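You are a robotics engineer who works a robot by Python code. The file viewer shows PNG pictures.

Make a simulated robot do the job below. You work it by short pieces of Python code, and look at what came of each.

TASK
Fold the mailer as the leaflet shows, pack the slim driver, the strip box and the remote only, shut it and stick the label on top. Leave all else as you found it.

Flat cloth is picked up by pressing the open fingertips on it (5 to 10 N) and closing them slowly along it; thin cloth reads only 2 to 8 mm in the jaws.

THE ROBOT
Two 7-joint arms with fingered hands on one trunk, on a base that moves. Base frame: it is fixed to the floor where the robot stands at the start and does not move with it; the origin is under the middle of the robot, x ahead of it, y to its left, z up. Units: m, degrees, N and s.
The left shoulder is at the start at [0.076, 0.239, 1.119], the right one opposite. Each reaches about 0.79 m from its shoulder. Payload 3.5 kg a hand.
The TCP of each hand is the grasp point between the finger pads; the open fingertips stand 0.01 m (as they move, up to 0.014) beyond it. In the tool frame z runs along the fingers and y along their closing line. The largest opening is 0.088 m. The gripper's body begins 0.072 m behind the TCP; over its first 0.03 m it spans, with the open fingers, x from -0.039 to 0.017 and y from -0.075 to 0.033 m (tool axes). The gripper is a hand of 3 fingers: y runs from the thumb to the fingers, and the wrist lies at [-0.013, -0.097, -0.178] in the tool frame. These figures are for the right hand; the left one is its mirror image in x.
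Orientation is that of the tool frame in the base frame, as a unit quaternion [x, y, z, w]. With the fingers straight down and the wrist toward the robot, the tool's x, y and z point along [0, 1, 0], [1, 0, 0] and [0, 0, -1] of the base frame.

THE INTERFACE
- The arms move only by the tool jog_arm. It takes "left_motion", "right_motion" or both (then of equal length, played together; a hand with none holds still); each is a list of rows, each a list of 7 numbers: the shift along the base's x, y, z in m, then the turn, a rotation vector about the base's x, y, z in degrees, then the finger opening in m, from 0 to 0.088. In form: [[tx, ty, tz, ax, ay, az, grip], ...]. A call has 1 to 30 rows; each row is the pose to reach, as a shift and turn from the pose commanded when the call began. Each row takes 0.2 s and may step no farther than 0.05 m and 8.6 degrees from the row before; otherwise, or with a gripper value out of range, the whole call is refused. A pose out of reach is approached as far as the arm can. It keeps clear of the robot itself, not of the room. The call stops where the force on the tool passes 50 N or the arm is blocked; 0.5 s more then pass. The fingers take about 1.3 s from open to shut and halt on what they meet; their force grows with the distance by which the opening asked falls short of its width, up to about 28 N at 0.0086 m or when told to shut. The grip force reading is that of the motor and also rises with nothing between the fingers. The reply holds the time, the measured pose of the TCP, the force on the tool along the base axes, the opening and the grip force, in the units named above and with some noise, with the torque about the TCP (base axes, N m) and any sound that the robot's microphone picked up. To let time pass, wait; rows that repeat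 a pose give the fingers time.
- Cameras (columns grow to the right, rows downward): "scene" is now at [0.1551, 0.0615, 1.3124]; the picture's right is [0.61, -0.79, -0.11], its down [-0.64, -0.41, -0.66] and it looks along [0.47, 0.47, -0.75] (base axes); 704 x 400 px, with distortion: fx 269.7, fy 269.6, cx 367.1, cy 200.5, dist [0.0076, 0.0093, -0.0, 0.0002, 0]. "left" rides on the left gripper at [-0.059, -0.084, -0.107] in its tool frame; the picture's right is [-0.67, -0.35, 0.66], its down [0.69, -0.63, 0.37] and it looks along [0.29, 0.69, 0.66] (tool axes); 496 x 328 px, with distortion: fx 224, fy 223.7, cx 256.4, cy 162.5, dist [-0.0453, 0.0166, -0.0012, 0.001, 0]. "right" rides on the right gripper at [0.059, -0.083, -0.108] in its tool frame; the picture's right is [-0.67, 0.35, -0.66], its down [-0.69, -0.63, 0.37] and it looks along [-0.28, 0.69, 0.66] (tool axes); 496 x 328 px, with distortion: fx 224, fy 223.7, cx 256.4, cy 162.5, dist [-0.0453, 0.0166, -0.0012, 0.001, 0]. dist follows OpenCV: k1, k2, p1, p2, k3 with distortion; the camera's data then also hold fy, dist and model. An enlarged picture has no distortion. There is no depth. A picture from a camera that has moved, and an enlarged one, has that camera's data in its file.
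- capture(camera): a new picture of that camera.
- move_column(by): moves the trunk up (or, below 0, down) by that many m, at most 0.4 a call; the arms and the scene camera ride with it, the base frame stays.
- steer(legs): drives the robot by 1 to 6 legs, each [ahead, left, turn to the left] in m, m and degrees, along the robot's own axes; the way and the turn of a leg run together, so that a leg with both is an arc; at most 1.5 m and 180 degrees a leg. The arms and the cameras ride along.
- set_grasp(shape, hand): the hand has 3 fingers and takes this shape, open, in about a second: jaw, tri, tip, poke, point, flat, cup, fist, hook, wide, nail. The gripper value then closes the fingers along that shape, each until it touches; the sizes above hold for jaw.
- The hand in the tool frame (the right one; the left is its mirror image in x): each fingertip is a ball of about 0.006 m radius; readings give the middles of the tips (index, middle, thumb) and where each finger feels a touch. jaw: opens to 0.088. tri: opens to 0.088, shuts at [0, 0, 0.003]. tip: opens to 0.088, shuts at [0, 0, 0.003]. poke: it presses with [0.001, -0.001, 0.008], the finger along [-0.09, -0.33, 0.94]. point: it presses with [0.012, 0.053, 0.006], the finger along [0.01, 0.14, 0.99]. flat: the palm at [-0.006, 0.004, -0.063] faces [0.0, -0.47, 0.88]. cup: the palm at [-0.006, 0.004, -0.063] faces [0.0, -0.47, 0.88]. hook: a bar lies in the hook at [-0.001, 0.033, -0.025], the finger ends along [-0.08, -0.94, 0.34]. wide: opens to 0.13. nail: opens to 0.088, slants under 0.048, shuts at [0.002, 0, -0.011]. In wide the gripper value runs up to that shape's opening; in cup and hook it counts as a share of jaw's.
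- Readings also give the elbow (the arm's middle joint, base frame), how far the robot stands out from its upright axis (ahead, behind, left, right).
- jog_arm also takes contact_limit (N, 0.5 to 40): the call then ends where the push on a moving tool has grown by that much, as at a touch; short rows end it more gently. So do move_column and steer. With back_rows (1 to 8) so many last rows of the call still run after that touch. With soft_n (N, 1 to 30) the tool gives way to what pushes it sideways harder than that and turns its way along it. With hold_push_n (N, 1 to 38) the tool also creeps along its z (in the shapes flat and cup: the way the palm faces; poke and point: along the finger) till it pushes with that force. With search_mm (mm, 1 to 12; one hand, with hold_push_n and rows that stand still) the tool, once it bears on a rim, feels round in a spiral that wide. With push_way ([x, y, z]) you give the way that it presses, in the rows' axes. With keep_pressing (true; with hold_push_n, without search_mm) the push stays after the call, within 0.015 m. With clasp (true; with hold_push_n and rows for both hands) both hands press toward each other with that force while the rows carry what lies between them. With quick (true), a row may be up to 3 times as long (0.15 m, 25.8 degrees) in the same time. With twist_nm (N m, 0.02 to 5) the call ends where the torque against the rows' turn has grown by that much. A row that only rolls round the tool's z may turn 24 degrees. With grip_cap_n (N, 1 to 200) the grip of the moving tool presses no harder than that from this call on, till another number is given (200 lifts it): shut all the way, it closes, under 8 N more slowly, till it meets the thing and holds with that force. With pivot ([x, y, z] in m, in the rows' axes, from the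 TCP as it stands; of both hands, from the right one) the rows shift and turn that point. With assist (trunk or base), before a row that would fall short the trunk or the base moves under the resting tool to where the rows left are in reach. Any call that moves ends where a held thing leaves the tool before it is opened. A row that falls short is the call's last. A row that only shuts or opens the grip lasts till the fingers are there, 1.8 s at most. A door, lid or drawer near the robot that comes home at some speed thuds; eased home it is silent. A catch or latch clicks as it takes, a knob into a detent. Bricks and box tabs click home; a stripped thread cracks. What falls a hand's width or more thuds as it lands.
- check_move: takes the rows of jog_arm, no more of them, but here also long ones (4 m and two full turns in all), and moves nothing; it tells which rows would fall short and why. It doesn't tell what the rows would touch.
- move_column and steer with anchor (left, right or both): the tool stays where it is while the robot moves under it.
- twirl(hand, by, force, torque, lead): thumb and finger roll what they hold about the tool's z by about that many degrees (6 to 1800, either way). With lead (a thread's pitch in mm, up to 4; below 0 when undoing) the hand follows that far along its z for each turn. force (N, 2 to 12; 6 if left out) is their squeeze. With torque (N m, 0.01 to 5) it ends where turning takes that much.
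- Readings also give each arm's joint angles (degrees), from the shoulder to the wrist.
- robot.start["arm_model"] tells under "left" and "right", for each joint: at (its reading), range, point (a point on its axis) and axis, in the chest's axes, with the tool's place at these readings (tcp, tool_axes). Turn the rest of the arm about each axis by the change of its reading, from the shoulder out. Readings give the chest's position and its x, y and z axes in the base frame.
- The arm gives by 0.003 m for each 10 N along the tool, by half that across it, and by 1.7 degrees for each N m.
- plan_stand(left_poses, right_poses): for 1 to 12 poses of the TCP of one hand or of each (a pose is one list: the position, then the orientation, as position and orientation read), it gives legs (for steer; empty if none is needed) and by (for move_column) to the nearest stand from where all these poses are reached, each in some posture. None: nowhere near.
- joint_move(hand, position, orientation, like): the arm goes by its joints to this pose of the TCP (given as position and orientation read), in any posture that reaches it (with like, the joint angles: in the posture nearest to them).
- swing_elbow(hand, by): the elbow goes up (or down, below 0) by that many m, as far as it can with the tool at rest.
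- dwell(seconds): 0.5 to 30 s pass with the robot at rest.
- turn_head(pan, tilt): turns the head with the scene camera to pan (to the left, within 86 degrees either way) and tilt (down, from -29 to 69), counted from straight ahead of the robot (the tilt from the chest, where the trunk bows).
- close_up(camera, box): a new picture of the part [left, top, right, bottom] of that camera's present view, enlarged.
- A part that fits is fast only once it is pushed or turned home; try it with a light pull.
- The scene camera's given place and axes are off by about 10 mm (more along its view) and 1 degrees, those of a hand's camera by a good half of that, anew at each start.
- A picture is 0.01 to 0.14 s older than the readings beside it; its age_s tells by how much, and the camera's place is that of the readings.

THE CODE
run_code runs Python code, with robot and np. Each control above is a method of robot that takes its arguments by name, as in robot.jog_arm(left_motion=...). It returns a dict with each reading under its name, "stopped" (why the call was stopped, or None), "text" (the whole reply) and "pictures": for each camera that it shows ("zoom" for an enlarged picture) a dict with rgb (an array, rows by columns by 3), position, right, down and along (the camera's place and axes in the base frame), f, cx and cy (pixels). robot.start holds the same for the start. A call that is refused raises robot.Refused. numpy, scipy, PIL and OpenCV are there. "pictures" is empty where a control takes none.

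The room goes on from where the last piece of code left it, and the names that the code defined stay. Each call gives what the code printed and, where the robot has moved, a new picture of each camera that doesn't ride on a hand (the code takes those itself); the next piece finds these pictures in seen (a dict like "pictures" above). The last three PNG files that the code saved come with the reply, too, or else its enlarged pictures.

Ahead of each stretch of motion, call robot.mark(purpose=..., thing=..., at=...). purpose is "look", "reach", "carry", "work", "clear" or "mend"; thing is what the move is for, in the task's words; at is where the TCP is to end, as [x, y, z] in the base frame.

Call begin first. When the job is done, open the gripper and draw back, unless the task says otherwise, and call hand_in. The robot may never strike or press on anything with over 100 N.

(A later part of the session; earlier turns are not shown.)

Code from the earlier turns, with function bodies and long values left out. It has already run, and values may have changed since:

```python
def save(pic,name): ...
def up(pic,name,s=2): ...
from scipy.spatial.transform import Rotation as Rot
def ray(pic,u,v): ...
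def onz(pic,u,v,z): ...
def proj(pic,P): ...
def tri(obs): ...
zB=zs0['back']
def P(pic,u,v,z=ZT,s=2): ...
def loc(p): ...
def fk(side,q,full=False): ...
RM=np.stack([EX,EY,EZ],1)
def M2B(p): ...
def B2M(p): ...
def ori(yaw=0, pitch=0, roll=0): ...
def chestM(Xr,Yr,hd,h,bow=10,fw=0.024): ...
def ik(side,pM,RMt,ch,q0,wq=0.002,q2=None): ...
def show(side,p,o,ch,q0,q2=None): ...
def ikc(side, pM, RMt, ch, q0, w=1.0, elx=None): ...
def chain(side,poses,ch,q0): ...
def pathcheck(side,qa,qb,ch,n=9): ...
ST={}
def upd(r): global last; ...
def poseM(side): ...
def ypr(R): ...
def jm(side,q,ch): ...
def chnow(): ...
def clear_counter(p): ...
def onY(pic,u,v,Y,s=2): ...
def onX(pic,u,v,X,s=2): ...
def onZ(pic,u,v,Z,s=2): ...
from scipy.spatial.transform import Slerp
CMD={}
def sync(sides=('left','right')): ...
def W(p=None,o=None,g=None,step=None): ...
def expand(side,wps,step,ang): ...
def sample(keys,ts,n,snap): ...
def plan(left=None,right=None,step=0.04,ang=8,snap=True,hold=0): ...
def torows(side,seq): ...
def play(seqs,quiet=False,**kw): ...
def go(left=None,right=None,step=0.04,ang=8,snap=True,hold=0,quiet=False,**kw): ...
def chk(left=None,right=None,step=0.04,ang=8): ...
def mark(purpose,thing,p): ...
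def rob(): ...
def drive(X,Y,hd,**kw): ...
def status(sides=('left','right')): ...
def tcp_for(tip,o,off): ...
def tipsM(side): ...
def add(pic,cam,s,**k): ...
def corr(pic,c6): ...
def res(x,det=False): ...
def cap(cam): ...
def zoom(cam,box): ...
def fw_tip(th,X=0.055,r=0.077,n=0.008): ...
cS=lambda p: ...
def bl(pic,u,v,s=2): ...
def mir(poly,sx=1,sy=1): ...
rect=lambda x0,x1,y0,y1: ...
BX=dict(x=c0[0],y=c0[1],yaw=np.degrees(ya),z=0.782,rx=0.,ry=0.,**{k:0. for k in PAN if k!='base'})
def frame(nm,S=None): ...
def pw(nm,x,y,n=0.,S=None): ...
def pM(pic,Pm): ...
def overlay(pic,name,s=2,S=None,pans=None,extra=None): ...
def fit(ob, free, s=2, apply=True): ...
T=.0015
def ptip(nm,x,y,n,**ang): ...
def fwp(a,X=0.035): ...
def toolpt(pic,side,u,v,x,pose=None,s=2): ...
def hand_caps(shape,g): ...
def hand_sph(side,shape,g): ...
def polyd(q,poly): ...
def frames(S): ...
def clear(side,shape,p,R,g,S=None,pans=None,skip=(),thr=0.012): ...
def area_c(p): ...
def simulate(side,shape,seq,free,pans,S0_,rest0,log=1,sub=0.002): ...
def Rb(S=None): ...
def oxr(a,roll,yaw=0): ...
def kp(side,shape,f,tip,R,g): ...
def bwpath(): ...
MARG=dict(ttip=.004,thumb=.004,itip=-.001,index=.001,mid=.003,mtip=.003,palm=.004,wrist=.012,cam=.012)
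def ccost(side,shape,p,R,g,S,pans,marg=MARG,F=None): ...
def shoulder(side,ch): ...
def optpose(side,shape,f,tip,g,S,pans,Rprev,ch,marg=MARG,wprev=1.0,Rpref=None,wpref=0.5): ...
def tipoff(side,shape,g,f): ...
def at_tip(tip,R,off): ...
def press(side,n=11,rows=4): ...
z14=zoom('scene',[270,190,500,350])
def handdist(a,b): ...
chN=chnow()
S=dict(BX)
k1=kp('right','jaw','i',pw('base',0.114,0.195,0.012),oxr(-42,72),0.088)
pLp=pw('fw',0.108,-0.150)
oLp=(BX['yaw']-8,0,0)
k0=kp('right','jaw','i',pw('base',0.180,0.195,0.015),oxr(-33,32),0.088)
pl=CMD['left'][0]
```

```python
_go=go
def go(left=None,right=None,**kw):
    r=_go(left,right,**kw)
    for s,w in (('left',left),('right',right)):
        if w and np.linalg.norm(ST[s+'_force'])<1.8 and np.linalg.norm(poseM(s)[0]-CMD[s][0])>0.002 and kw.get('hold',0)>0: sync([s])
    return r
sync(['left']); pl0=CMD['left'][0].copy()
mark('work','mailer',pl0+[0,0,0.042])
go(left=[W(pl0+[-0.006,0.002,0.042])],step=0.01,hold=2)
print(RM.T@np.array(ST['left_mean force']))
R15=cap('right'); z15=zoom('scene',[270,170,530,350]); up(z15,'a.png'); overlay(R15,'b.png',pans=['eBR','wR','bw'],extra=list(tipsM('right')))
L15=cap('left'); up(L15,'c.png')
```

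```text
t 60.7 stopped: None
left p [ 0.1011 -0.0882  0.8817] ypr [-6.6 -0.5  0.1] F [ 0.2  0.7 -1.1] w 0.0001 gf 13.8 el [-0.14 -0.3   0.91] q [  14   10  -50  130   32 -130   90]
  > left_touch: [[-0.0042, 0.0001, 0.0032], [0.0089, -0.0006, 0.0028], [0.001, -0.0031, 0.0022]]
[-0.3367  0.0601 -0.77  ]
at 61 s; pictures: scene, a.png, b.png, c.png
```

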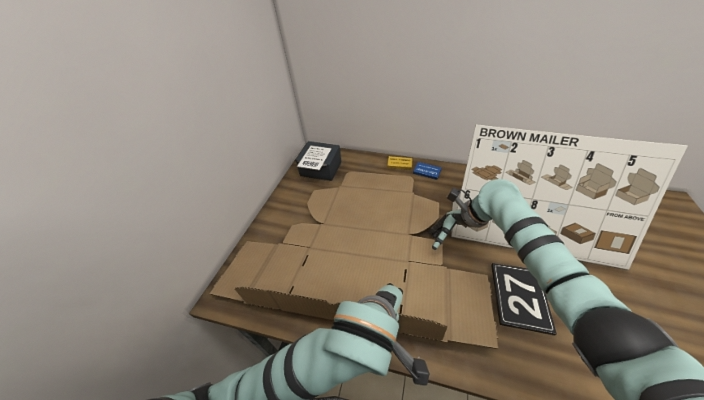

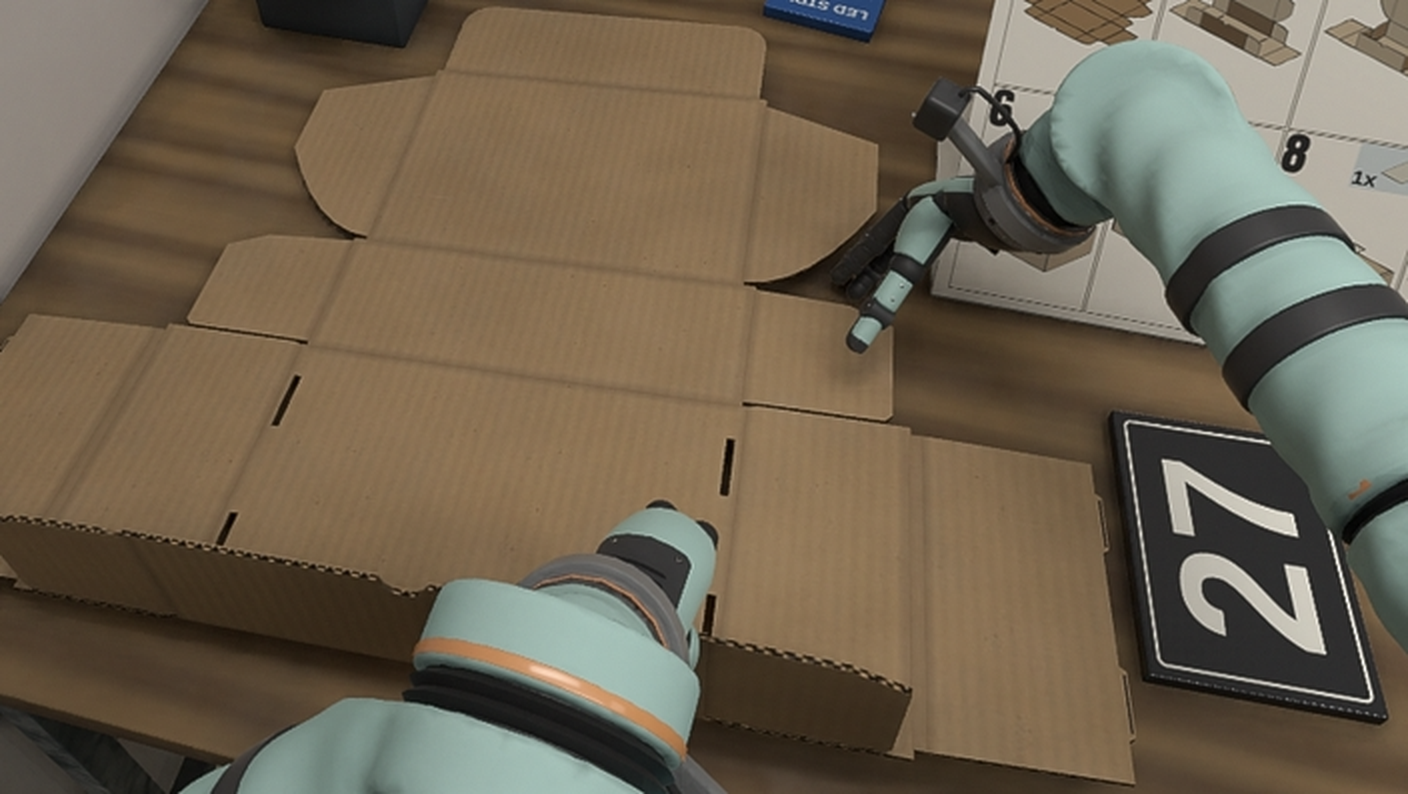

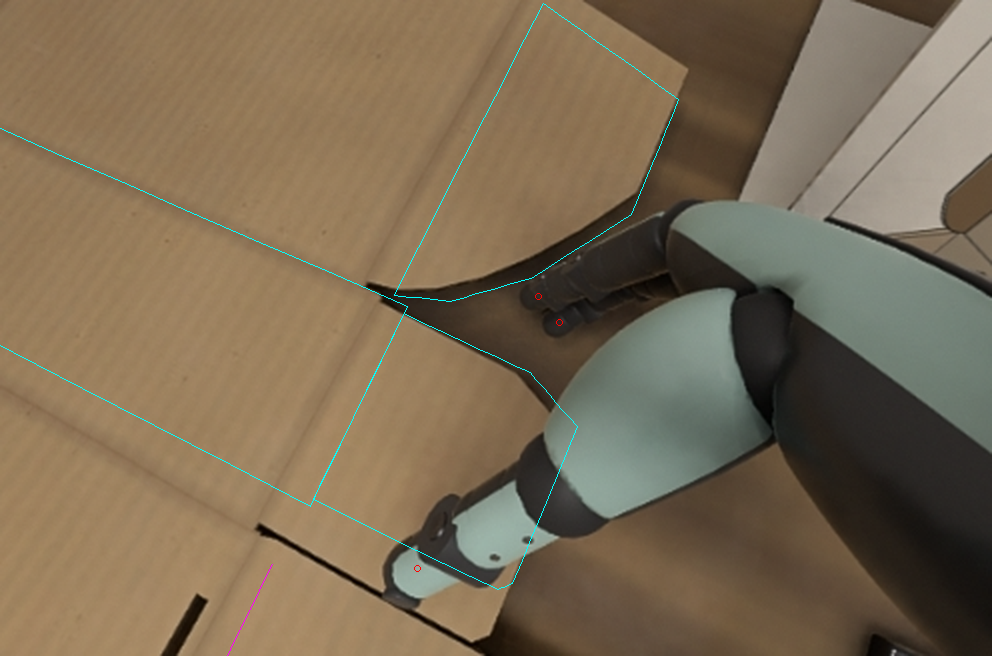

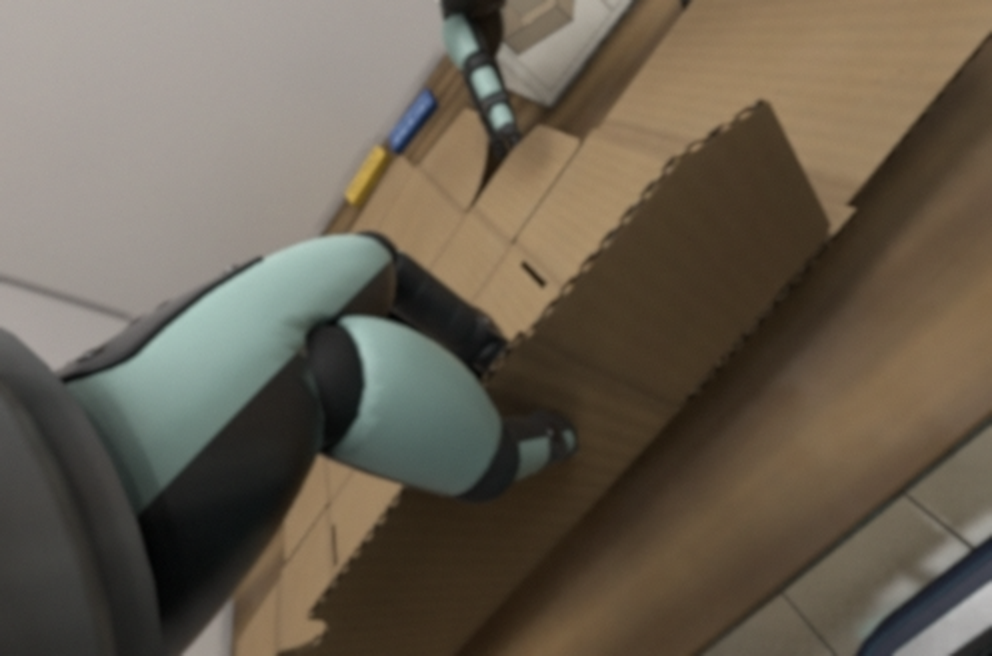

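```python
BXflat=dict(BX)
ob=[(z15,'iR',(.313,.0805,T),(1091,464)),(z15,'iR',(.313,-.0805,T),(1134,783)),(z15,'sR',(.2205,.0875,T),(910,427)),(z15,'iL',(-.313,.0805,T),(30,314)),(z15,'sL',(-.2205,.0875,T),(170,324)),(z15,'base',(.127,.0635,T),(731,440)),(z15,'base',(.127,.029,T),(724,494)),(z15,'base',(-.127,.0635,T),(297,376)),(z15,'base',(-.127,.029,T),(275,425)),
(z15,'lid',(.1227,.343,T),(767,100)),(z15,'lid',(-.1227,.343,T),(437,71)),(z15,'wL',(-.2,.248,T),(296,151)),(z15,'wR',(.2,.309,T),(878,145)),(z15,'eFR',(.212,-.157),(912,688)),(z15,'fw',(-.011,-.1735),(380,577)),(z15,'bw',(.13,.174,T),(757,288)),(z15,'base',(.131,.089,T),(744,405)),
(R15,'lid',(.1227,.175,T),(367,286)),(R15,'base',(.131,.089,T),(259,527)),(R15,'wR',(.2,.309,T),(688,69)),(R15,'wR',(.2,.248,T),(636,192)),(R15,'base',(.127,.0635,T),(201,600)),(R15,'eBR',(.187,.169,T),(517,373)),
(L15,'eFR',(.212,-.157),(763,101)),(L15,'base',(.127,.0635,T),(524,263)),(L15,'base',(.127,.029,T),(544,285))]
fit(ob,['x','y','z','yaw','rx','ry','fw','bw','lid','sR','sL'])
print('corner',pw('lid',.1227,.19),'ear',pw('eBR',.187,.169),'wing',pw('wR',.172,.205),'front',pw('base',.13,-.088),pw('base',-.13,-.088))
```

```text
{'x': -0.0041, 'y': -0.0079, 'z': 0.8099, 'yaw': 1.1083, 'rx': -5.5882, 'ry': -3.3088, 'fw': 87.6614, 'bw': 2.0191, 'lid': 1.5477, 'sR': -0.379, 'sL': 0.6204} res mm [-1.2 -0.2 -0.  -0.5 -1.1  0.1 -0.2 -0.1  0.   0.5  0.6 -0.8  0.8 -0.3
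  0.4  0.5  0.2  0.2 -0.7  0.1 -0.6  0.1 -0.7 -0.9 -0.9 -0.8  0.4  0.6
 -0.4  0.3 -1.1 -1.  -0.2 -1.8 -0.1  1.8  1.   1.3  2.   1.2  1.6  1.6
  2.5  1.6  1.3  1.2 -1.6  0.9 -2.8  0.6 -1.1  1.1]
corner [0.1156 0.1839 0.8026] ear [0.1801 0.1642 0.8071] wing [0.1645 0.1998 0.8049] front [ 0.1269 -0.0929  0.826 ] [-0.1326 -0.0979  0.811 ]
at 61 s; pictures: none, as the robot has not moved
```

```python
SL=dict(BX); SL.update(z=BX['z']+0.012,rx=BX['rx']*1.43,ry=BX['ry']*1.43,x=BX['x']-0.001,y=BX['y']-0.001)
print(pw('lid',.1227,.19,0,SL),pw('tuck',-.1,.423,0,SL),pw('fw',.108,-.146,0,SL)-pw('fw',.108,-.146))
MJ=dict(MARG); MJ.update(mid=.001,mtip=0.001,itip=0.001)
Rp=k0[1]; KE=[]
for X,Y,Z in ((0.165,0.193,0.799),(0.145,0.191,0.801),(0.125,0.190,0.802),(0.105,0.190,0.8025)):
    S=dict(SL); S['wR']=min(22,max(0,(0.17-X)*500))
    k=optpose('right','jaw','i',np.array([X,Y,Z]),0.088,S,['base','bw','lid','wR','eBR','sR'],Rp,chN,marg=MJ,Rpref=oxr(-40,70),wpref=0.4); Rp=k[1]; KE.append(k)
    print(X,'y',k[1][:,1].round(2),'z',k[1][:,2].round(2),clear('right','jaw',*k,S,thr=0.004),clear('right','jaw',*k,S,pans=['base'],thr=0.03).get(('palm','LEAF')))
```

```text
[0.1154 0.1821 0.8097] [-0.1095  0.4101  0.7734] [-0.0032  0.0018  0.018 ]
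0.165 y [-0.01  0.83 -0.56] z [-0.62 -0.44 -0.64] {('itip', 'wR'): 2.4, ('index', 'wR'): 0.9} 26.8
0.145 y [-0.03  0.8  -0.6 ] z [-0.8  -0.38 -0.47] {('index', 'wR'): 0.9} None
0.125 y [-0.05  0.8  -0.6 ] z [-0.86 -0.34 -0.38] {('itip', 'wR'): 3.0, ('index', 'wR'): 1.0} None
0.105 y [ 0.15  0.31 -0.94] z [-0.99 -0.04 -0.17] {('itip', 'lid'): -2.0, ('mtip', 'lid'): 3.3, ('index', 'lid'): 1.4, ('itip', 'wR'): -0.5, ('index', 'wR'): 0.3, ('mid', 'eBR'): 0.7, ('palm', 'eBR'): 2.6} None
at 61 s; pictures: none, as the robot has not moved
```

```python
go(left=[W(CMD['left'][0]+[-0.002,0.002,0.022])],step=0.011,hold=1)
k=KE[2]; kin=(k[0]+[-0.008,0,0],k[1],k[2])
mark('reach','mailer back wall',kin[0])
go(right=[W(*k_) for k_ in (KE[0],KE[1],kin)],step=0.012,hold=2); status(['left'])
print(tipsM('right'))
R16=cap('right'); z16=zoom('scene',[270,170,530,350]); up(z16,'a.png'); up(R16,'b.png')
```

```text
t 61.8 stopped: None
left p [ 0.0988 -0.0858  0.9014] ypr [-6.6 -0.5  0.1] F [-0.1  0.5 -1. ] w 0.0 gf 14.1 el [-0.12 -0.3   0.91] q [  14    7  -47  132   36 -136   90]
  > left_touch: [[-0.0074, -0.0003, 0.0039], [0.0096, -0.0022, 0.002], [-0.0008, -0.0036, 0.0015]]
t 63.6 stopped: None
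right p [0.1229 0.1477 0.8265] ypr [-44.3 -58.3  44.6] F [0.4 0.1 0.1] w 0.0877 gf 0.1 el [ 0.38 -0.15  0.99] q [ 45   9 -18  52  86 -72  62]
  > left_touch: [[-0.0049, 0.0008, 0.0026], [0.0085, -0.0025, 0.0021], [-0.0006, -0.0026, 0.0025]]
t 63.6 stopped: None
left p [ 0.0994 -0.0858  0.9019] ypr [-6.6 -0.5  0.1] F [-0.5 -0.3 -0.6] w 0.0 gf 13.7 el [-0.12 -0.3   0.91] q [  14    6  -47  132   36 -136   90]
  > left_touch: [[-0.0049, 0.0008, 0.0026], [0.0085, -0.0025, 0.0021], [-0.0006, -0.0026, 0.0025]]
[[0.1155 0.1889 0.7989]
 [0.1218 0.1816 0.7896]
 [0.1238 0.108  0.8569]]
at 64 s; pictures: scene, a.png, b.png
```

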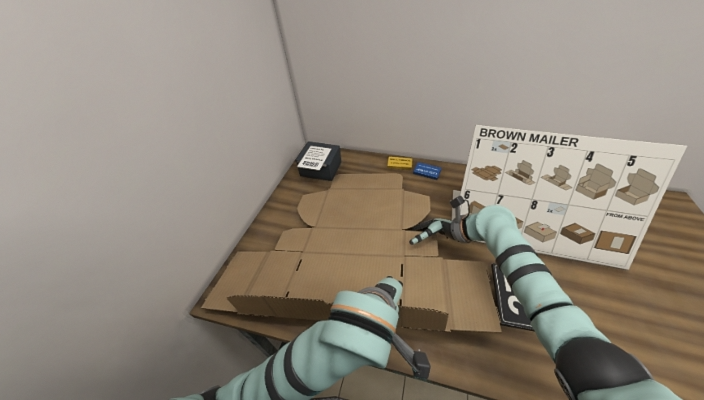

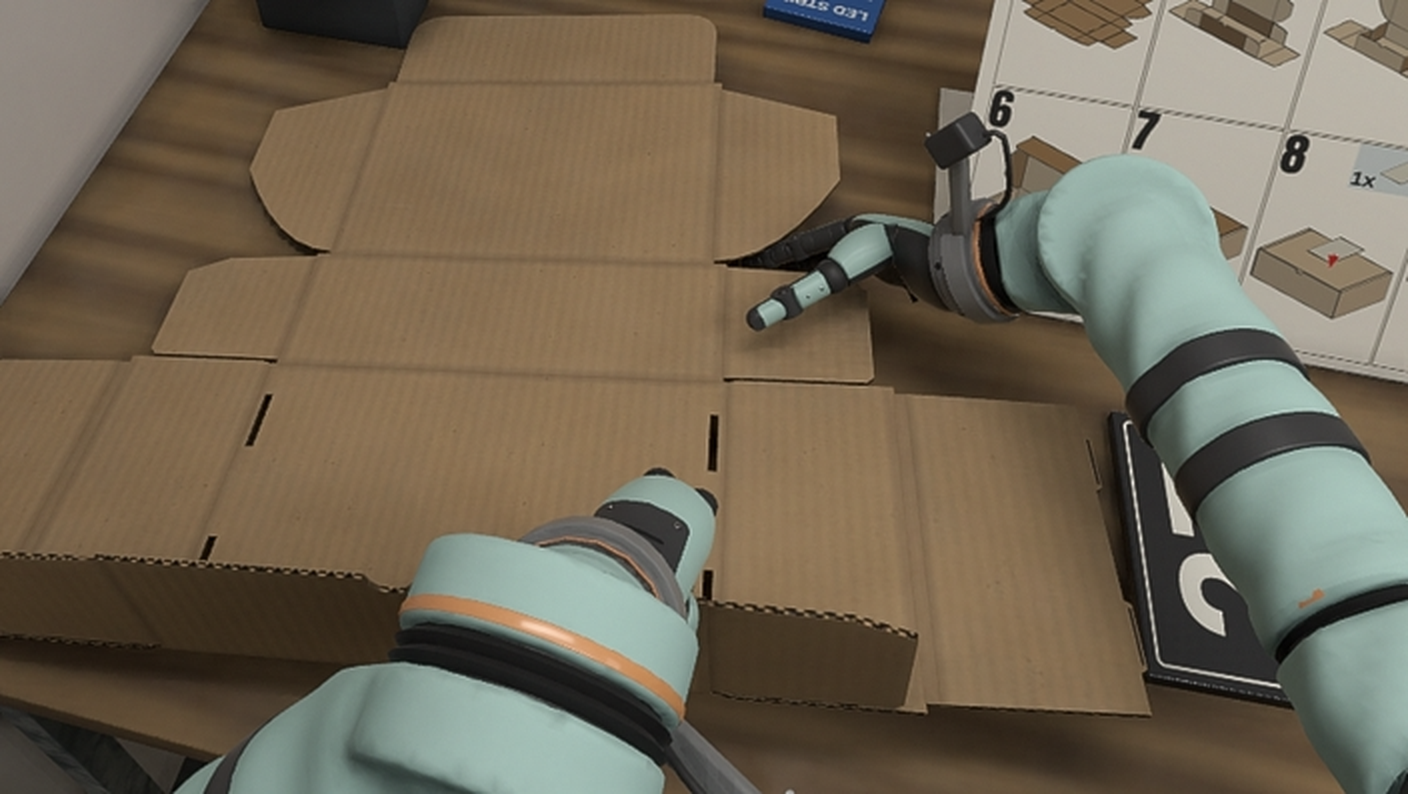

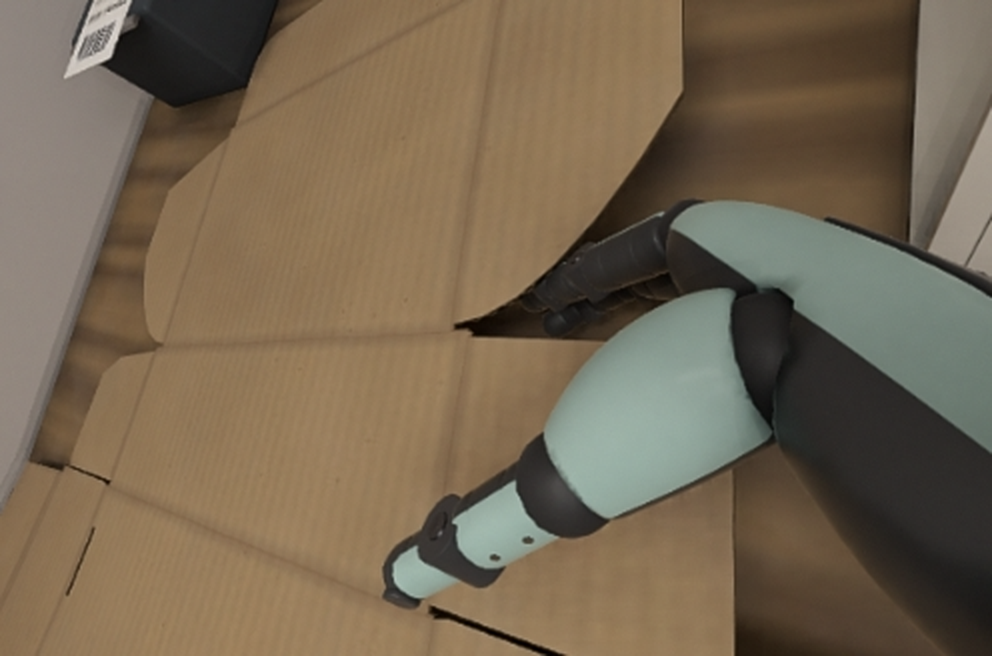

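```python
ob=[(z16,'iR',(.313,.0805,T),(1076,406)),(z16,'iR',(.313,-.0805,T),(1150,715)),(z16,'sR',(.2205,.0875,T),(893,388)),(z16,'sL',(-.2205,.0875,T),(134,356)),(z16,'base',(.127,.0635,T),(714,416)),(z16,'base',(.127,.029,T),(713,470)),(z16,'base',(-.127,.0635,T),(268,395)),(z16,'base',(-.127,.029,T),(249,445)),
(z16,'lid',(.1227,.343,T),(722,84)),(z16,'lid',(-.1227,.343,T),(390,83)),(z16,'wL',(-.2,.248,T),(250,169)),(z16,'wR',(.2,.309,T),(836,116)),(z16,'eFR',(.212,-.157),(917,634)),(z16,'fw',(-.011,-.1735),(363,576)),(z16,'lid',(.1227,.175,T),(715,262)),(z16,'base',(.131,.089,T),(724,381)),
(R16,'lid',(.1227,.175,T),(455,326)),(R16,'base',(.131,.089,T),(430,610)),(R16,'wR',(.2,.248,T),(682,92)),(R16,'base',(-.127,.0635,T),(93,528)),(R16,'base',(-.127,.029,T),(68,595))]
fit(ob,['x','y','z','yaw','rx','ry','fw','bw','lid','sR','sL','wR'])
R_,t_=frame('lid'); print('tips in lid frame',(tipsM('right')-t_)@R_)
print(clear('right','jaw',*poseM('right'),0.088,thr=0.012))
print('left flap',pw('iL',-.3165,-.06),pw('iL',-.3165,.06),'pinch',pw('fw',.108,-.146),poseM('left')[0])
```

```text
{'x': -0.0089, 'y': -0.0161, 'z': 0.8253, 'yaw': 5.8043, 'rx': -7.2327, 'ry': -5.3078, 'fw': 87.9408, 'bw': 3.2912, 'lid': -0.1699, 'sR': 0.2719, 'sL': -0.4805, 'wR': 0.8877} res mm [-1.1 -0.  -0.2 -0.4 -1.2 -0.1  0.2 -0.1  0.8 -0.1  0.1  0.1  0.4 -0.6
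 -0.2 -0.6 -0.1  0.2 -0.7 -0.2  0.3  0.6 -0.5 -0.3  0.7  1.   1.  -0.6
 -0.5 -0.2  0.1 -1.2 -1.4  2.9  0.4  2.   1.2 -0.1  0.7  0.3 -0.2 -0.7]
tips in lid frame [[ 0.1414  0.1939 -0.0213]
 [ 0.1461  0.1866 -0.0316]
 [ 0.1468  0.1085  0.0305]]
{('itip', 'wR'): 11.3, ('index', 'wR'): 2.4, ('palm', 'eBR'): 5.1, ('mid', 'table'): 4.7, ('mtip', 'table'): 2.4}
left flap [-0.3169 -0.1074  0.802 ] [-0.3276  0.0112  0.787 ] pinch [ 0.1    -0.0873  0.904 ] [ 0.0994 -0.0858  0.9019]
at 64 s; pictures: none, as the robot has not moved
```

```python
Rp=poseM('right')[1]; KE=[]
for X,Y in ((0.138,0.197),(0.124,0.199),(0.110,0.199)):
    tip=pw('lid',X,Y,-0.02); tip[2]=0.7985
    k=optpose('right','jaw','i',tip,0.088,BX,['base','bw','lid','wR','eBR','sR'],Rp,chN,marg=MJ,Rpref=oxr(-58,80,4),wpref=1.5); Rp=k[1]; KE.append(k)
    q,e,er,el,wr=ik('right',k[0],k[1],chN,np.array(ST['right_joint angles']))
    print(X,'y',k[1][:,1].round(2),'z',k[1][:,2].round(2),clear('right','jaw',*k,thr=0.006),q.round(0),round(e,4))
```

```text
0.138 y [ 0.06  0.68 -0.73] z [-0.9  -0.29 -0.34] {('index', 'wR'): 2.3, ('palm', 'eBR'): 3.7, ('mid', 'table'): 4.8, ('mtip', 'table'): 3.5} [ 47.   8. -19.  50.  83. -73.  79.] 0.0
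0.124 y [ 0.28  0.42 -0.86] z [-0.93 -0.12 -0.36] {('index', 'wR'): -3.9, ('mid', 'eBR'): -1.5, ('palm', 'eBR'): -0.3} [ 52.   5. -22.  49.  74. -78. 111.] 0.0
0.11 y [ 0.29  0.48 -0.83] z [-0.91 -0.14 -0.39] {('mid', 'wR'): 2.1, ('index', 'wR'): -8.2, ('mid', 'eBR'): 0.0, ('palm', 'eBR'): 1.8} [ 52.   4. -23.  49.  71. -76. 109.] 0.0
at 64 s; pictures: none, as the robot has not moved
```

```python
k=KE[0]
mark('work','mailer back wall',k[0]+[-0.004,0,0.008])
pl=CMD['left'][0]
go(left=[W(pl+[0.002,-0.001,-0.02]),W(np.array([pl[0]+0.007,pl[1]-0.004,0.8415]))],right=[W(k[0]+[0,0,0.004],k[1]),W(k[0]+[-0.004,0,0.008])],step=0.012,hold=2)
print(tipsM('right'))
R17=cap('right'); z17=zoom('scene',[270,170,530,350]); up(z17,'a.png'); up(R17,'b.png')
```

```text
t 65.7 stopped: None
left p [ 0.1067 -0.089   0.8417] ypr [-6.4 -0.4  0.4] F [-2.5 -0.6  2.3] w 0.0 gf 14.2 el [-0.16 -0.29  0.91] q [  15   14  -55  125   28 -120   92]
right p [0.1124 0.1576 0.8401] ypr [-57.9 -65.5  36. ] F [ 5.4  1.5 -1.3] w 0.0869 gf 0.3 el [ 0.37 -0.14  1.  ] q [ 46   9 -20  54  82 -74  82]
  > left_touch: [[-0.0062, 0.0015, 0.0031], [0.009, -0.0024, 0.0024], [0.0009, -0.004, 0.0028]]
  > right_touch: [[0.0099, 0.0376, -0.018], -, -]
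[[0.1109 0.1931 0.8063]
 [0.1168 0.1842 0.7979]
 [0.1081 0.1237 0.8762]]
at 66 s; pictures: scene, a.png, b.png
```

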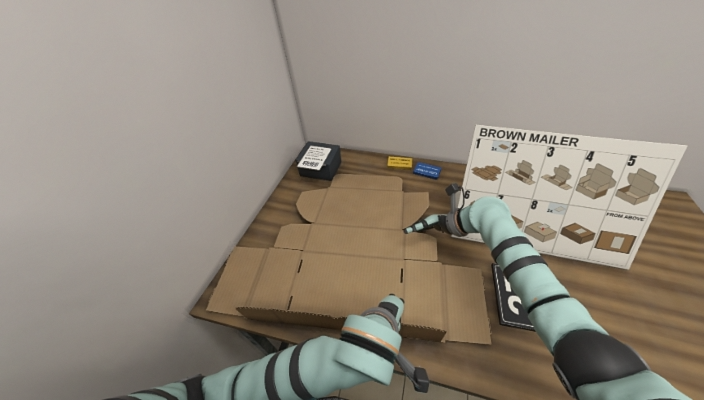

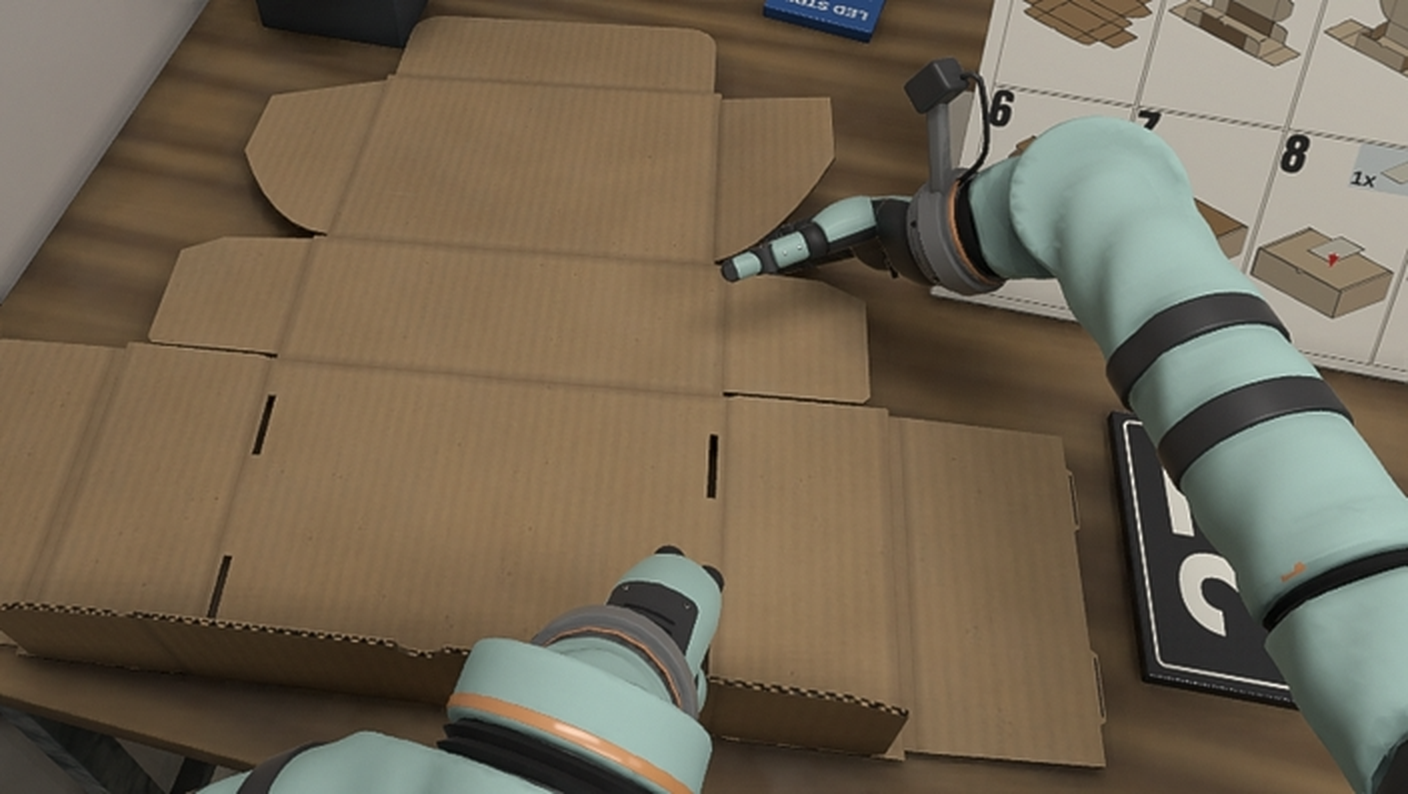

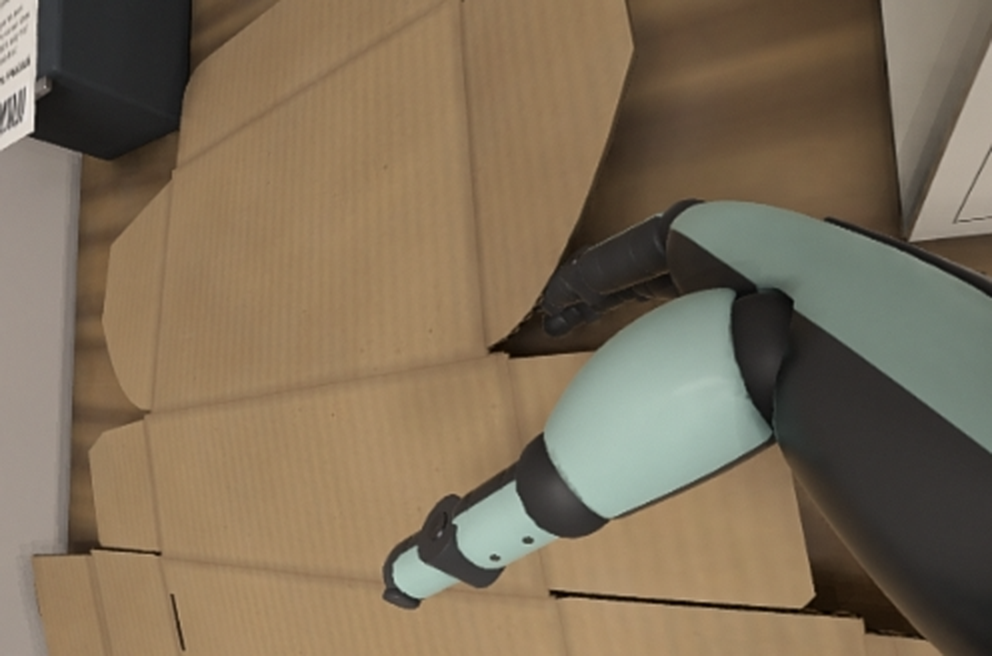

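```python
ob=[(z17,'iR',(.313,.0805,T),(1060,437)),(z17,'iR',(.313,-.0805,T),(1105,766)),(z17,'sR',(.2205,.0875,T),(887,409)),(z17,'sL',(-.2205,.0875,T),(130,342)),(z17,'base',(.127,.0635,T),(714,436)),(z17,'base',(.127,.029,T),(712,497)),(z17,'base',(-.127,.0635,T),(271,396)),(z17,'base',(-.127,.029,T),(256,454)),(z17,'base',(-.127,-.029,T),(228,557)),
(z17,'lid',(.1227,.343,T),(722,95)),(z17,'lid',(-.1227,.343,T),(389,75)),(z17,'wL',(-.2,.248,T),(246,151)),(z17,'wR',(.2,.309,T),(830,98)),(z17,'eFR',(.212,-.157),(908,713)),(z17,'fw',(-.011,-.1735),(392,642)),(z17,'lid',(.1227,.175,T),(715,262)),(z17,'base',(.131,.089,T),(724,394)),
(R17,'lid',(.1227,.175,T),(488,349)),(R17,'base',(.131,.089,T),(550,593)),(R17,'wR',(.2,.248,T),(633,50)),(R17,'base',(-.127,.0635,T),(172,594)),(R17,'base',(-.127,.029,T),(184,650)),(R17,'lid',(-.1227,.343,T),(174,170)),(R17,'iL',(-.313,.0805,T),(34,556))]
BX.update(z=0.79,rx=3,ry=0,bw=5,wR=20)
fit(ob,['x','y','z','yaw','rx','ry','fw','bw','lid','sR','sL','wR'])
R_,t_=frame('lid'); print('tips in lid frame',(tipsM('right')-t_)@R_)
print('left flap',pw('iL',-.3165,-.06),pw('iL',-.3165,.06),'tuck',pw('tuck',-.117,.402),pw('tuck',-.117,.35))
print('printer corner',onZ(z15,404,47,0.78),onZ(z17,404,47,0.78),onZ(cS(zB),417,386,.78),onZ(cS(zB),481,265,.78),onZ(cS(zB),175,377,.78))
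zp=zoom('scene',[280,130,380,200]); up(zp,'a.png'); zq=zoom('scene',[180,230,290,330]); up(zq,'b.png')
```

```text
{'x': -0.0071, 'y': -0.0139, 'z': 0.7956, 'yaw': 5.6638, 'rx': 6.7498, 'ry': -1.2528, 'fw': 94.9786, 'bw': -1.612, 'lid': -12.3519, 'sR': -0.2461, 'sL': 1.9638, 'wR': 22.8136} res mm [ 0.  -0.   0.1 -0.3 -0.6  0.5  0.1  0.5  0.7 -0.4  0.4 -0.4  0.8 -0.1
  0.2 -0.6 -0.4  0.3 -0.5  0.4 -0.7  1.1 -0.2  1.  -1.  -0.5  0.7 -0.1
  1.7  0.3  0.1  0.5  0.1 -0.5 -0.1  3.8  0.3  1.8  0.8  0.2  0.4 -0.4
 -0.7 -1.6 -1.5  0.8 -0.7 -2.8]
tips in lid frame [[ 0.1381  0.1964 -0.0076]
 [ 0.1429  0.1881 -0.0173]
 [ 0.1299  0.1194  0.0533]]
left flap [-0.3159 -0.1051  0.7879] [-0.328   0.0134  0.802 ] tuck [-0.1627  0.3719  0.7825] [-0.1577  0.3205  0.789 ]
printer corner [-0.1661  0.3575  0.78  ] [-0.166   0.3579  0.78  ] [-0.1653  0.3561  0.78  ] [-0.1626  0.4627  0.78  ] [-0.2825  0.3581  0.78  ]
at 66 s; pictures: a.png, b.png
```

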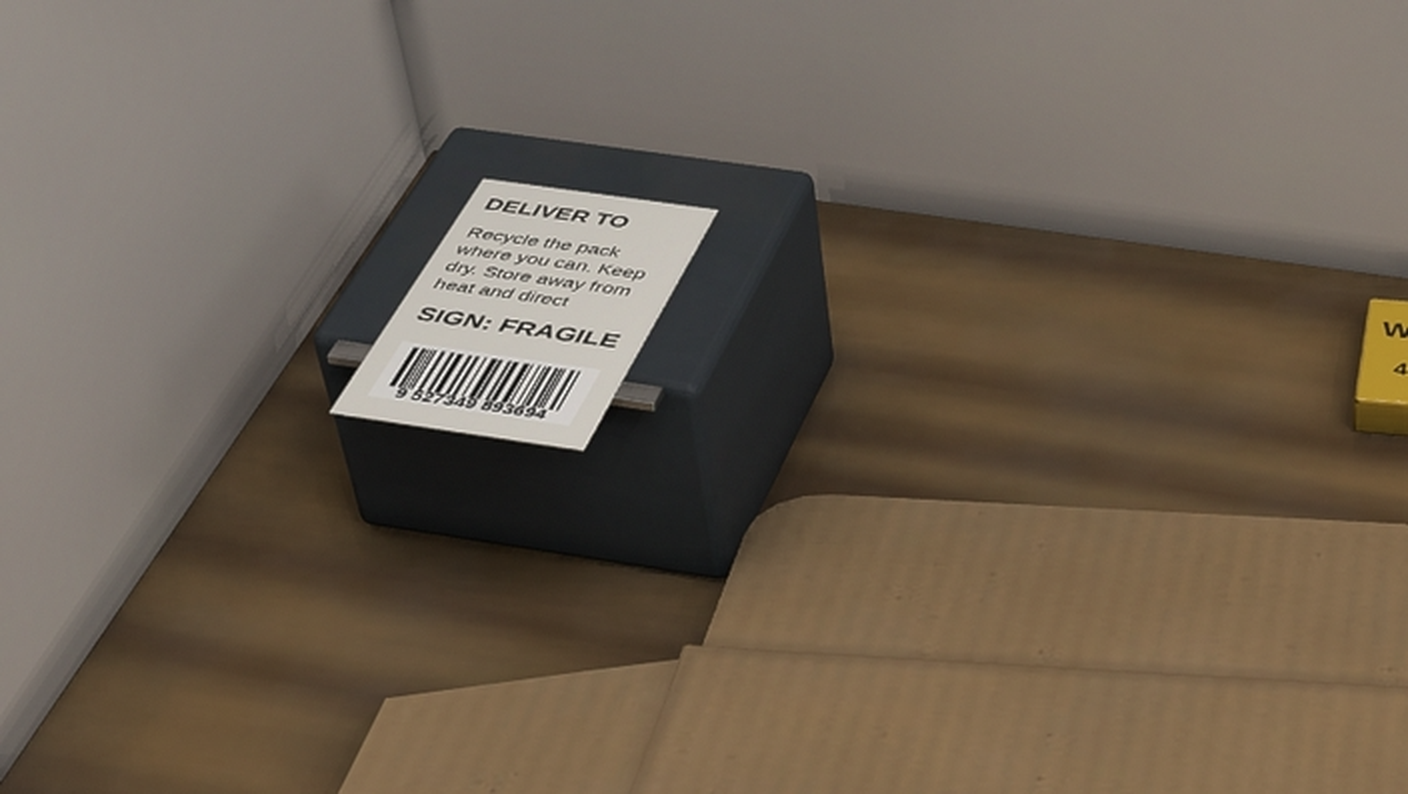

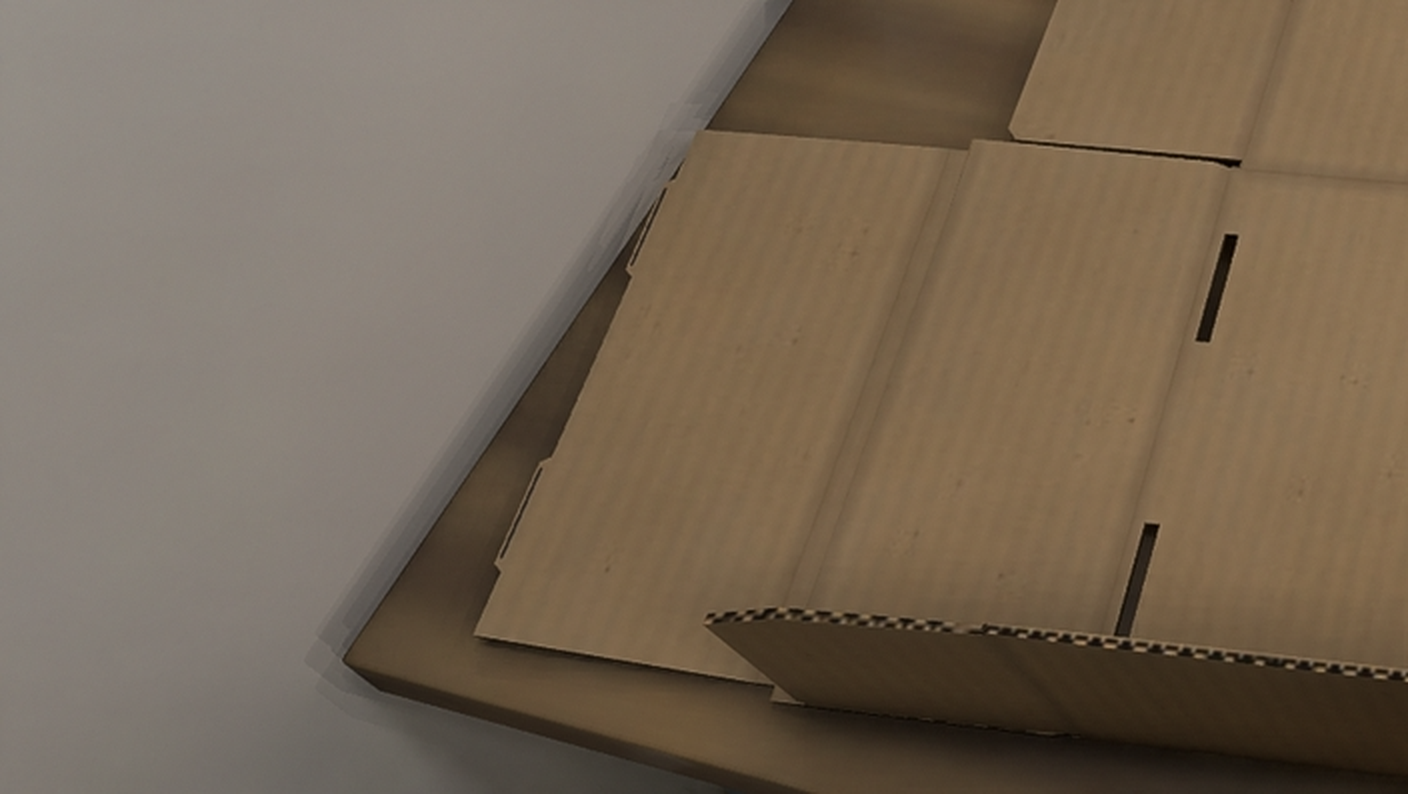

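```python
sync(); pl,Rl,_=CMD['left']; pr,Rr,_=CMD['right']
Rz=Rot.from_euler('z',-4.5,degrees=True).as_matrix()
mark('work','mailer',pl+Rz@(pr-pl)+[0.006,0,0.002])
go(left=[W(pl+[0.004,0,0.0005],Rz@Rl)],right=[W(pl+Rz@(pr-pl)+[0.006,0,0.002],Rz@Rr)],step=0.007,hold=2)
z18=zoom('scene',[270,170,530,350]); up(z18,'a.png'); R18=cap('right'); up(R18,'b.png')
```

```text
t 67.3 stopped: None
left p [ 0.1098 -0.0879  0.8444] ypr [-11.2  -0.2   0.1] F [-0.8  0.6  1. ] w 0.0 gf 14.2 el [-0.17 -0.28  0.92] q [  17   16  -56  126   30 -117   89]
right p [0.1344 0.1552 0.844 ] ypr [-61.6 -65.3  36.4] F [ 0.9 -0.4 -1.1] w 0.0851 gf 0.0 el [ 0.4  -0.15  0.99] q [ 43  14 -22  61  82 -73  88]
  > left_touch: [[-0.0059, 0.0008, 0.0022], [0.009, -0.0023, 0.0032], [0.0004, -0.0042, 0.0019]]
  > right_touch: [[0.0111, 0.0419, -0.0175], -, -]
at 67 s; pictures: scene, a.png, b.png
```

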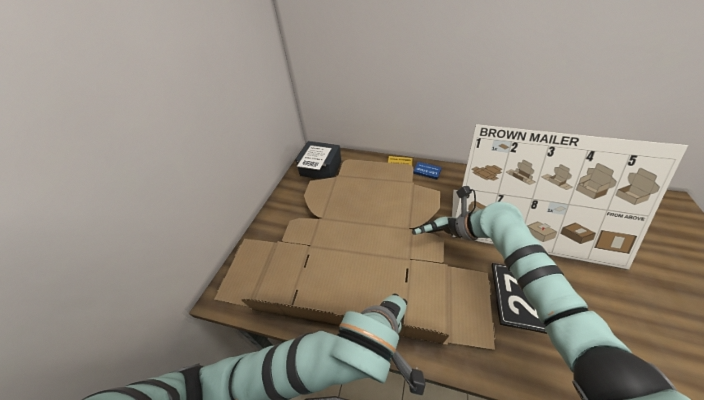

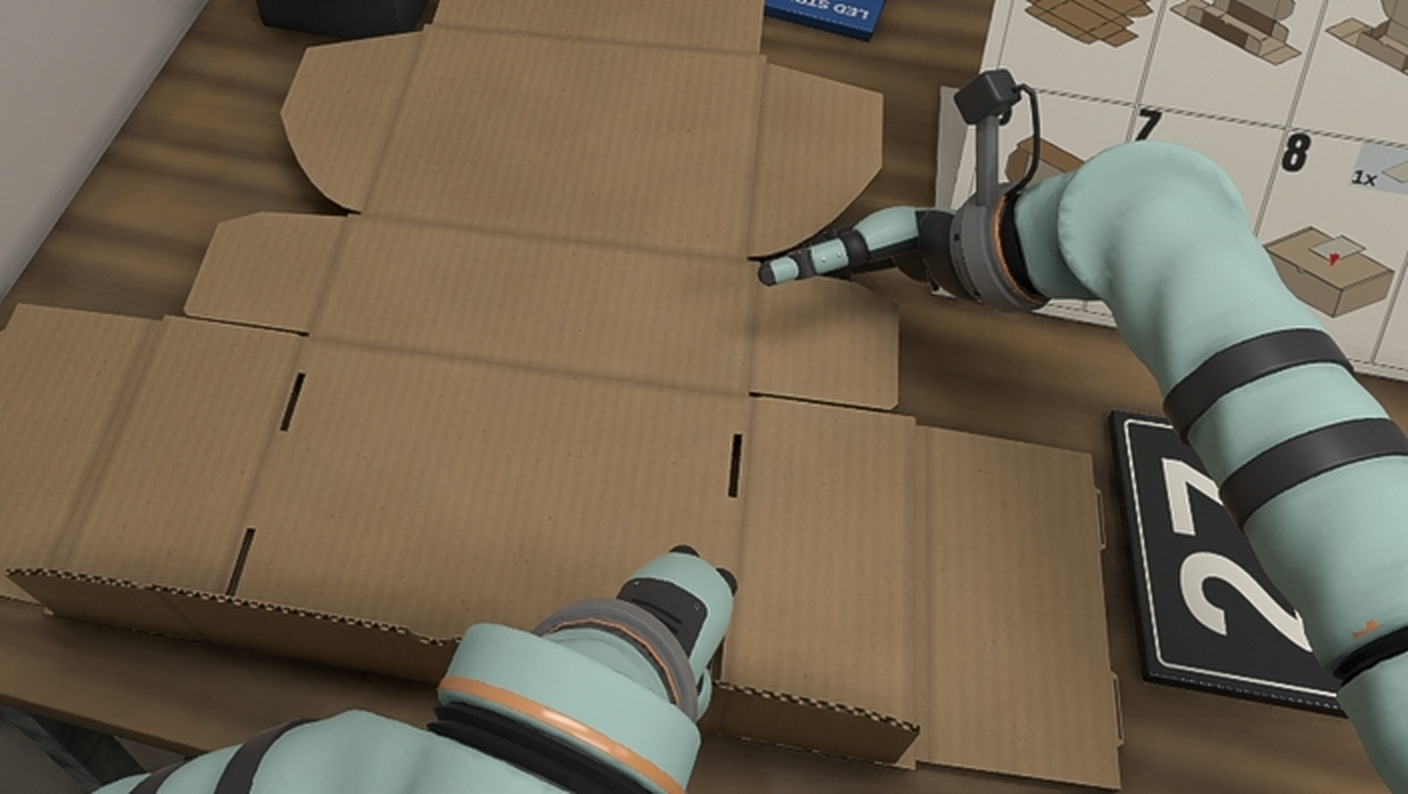

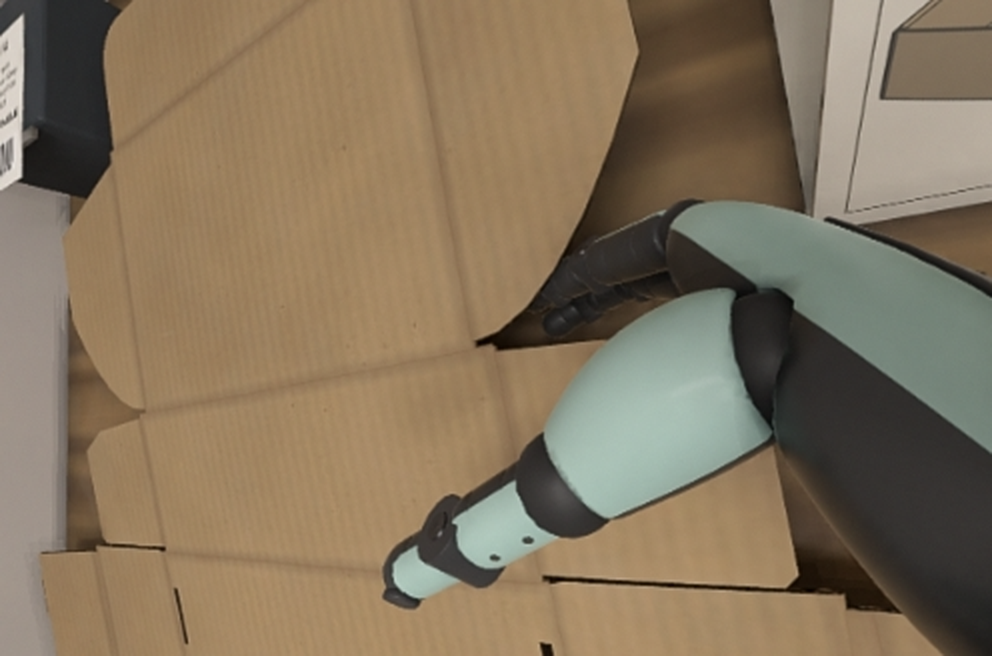

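```python
pl=CMD['left'][0]; Lh=np.array([0.022,-0.025,0.7985])
mark('reach','mailer base',Lh)
go(left=[W(g=0.012),W(pl+[0,0,0.006],None,0.032),W(pl+[-0.01,0.004,0.044],(-14,-3,0)),W([0.06,-0.045,0.885],(-22,-8,0),0.03),W(Lh+[0.004,-0.002,0.045],(-30,-10,0)),W(Lh+[0,0,0.018],step=0.02),W(Lh,step=0.008)],step=0.03,grip_cap_n=200)
press('left',12); status(['right'])
z19=zoom('scene',[270,150,530,350]); up(z19,'a.png'); R19=cap('right'); up(R19,'b.png')
```

```text
t 71.2 stopped: None
left p [ 0.0241 -0.026   0.804 ] ypr [-29.9 -10.8   0.3] F [ 1.4 -4.2 21.1] w 0.0338 gf 4.8 el [-0.22 -0.27  0.94] q [ 19  27 -37 114  52 -98  50]
  > left_touch: [-, -, [0.002, -0.025, 0.0057]]
  > right_touch: [-, [-0.0061, 0.0487, 0.0031], -]
t 72.2 stopped: None
left p [ 0.0236 -0.0261  0.8041] ypr [-29.9 -10.6   0.2] F [ 0.1 -6.  11.5] w 0.0319 gf 4.7 el [-0.22 -0.27  0.94] q [ 19  27 -37 114  52 -98  50]
  > left_touch: [-, -, [0.0002, -0.0237, 0.0046]]
  > right_touch: [-, [-0.0066, 0.0459, 0.004], -]
t 72.2 stopped: None
right p [0.1349 0.1551 0.8433] ypr [-61.6 -65.3  36.4] F [-1.1  1.2 -2.7] w 0.087 gf 0.1 el [ 0.4  -0.15  0.99] q [ 43  13 -22  61  82 -73  88]
  > left_touch: [-, -, [0.0002, -0.0237, 0.0046]]
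  > right_touch: [-, [-0.0066, 0.0459, 0.004], -]
at 72 s; pictures: scene, a.png, b.png
```

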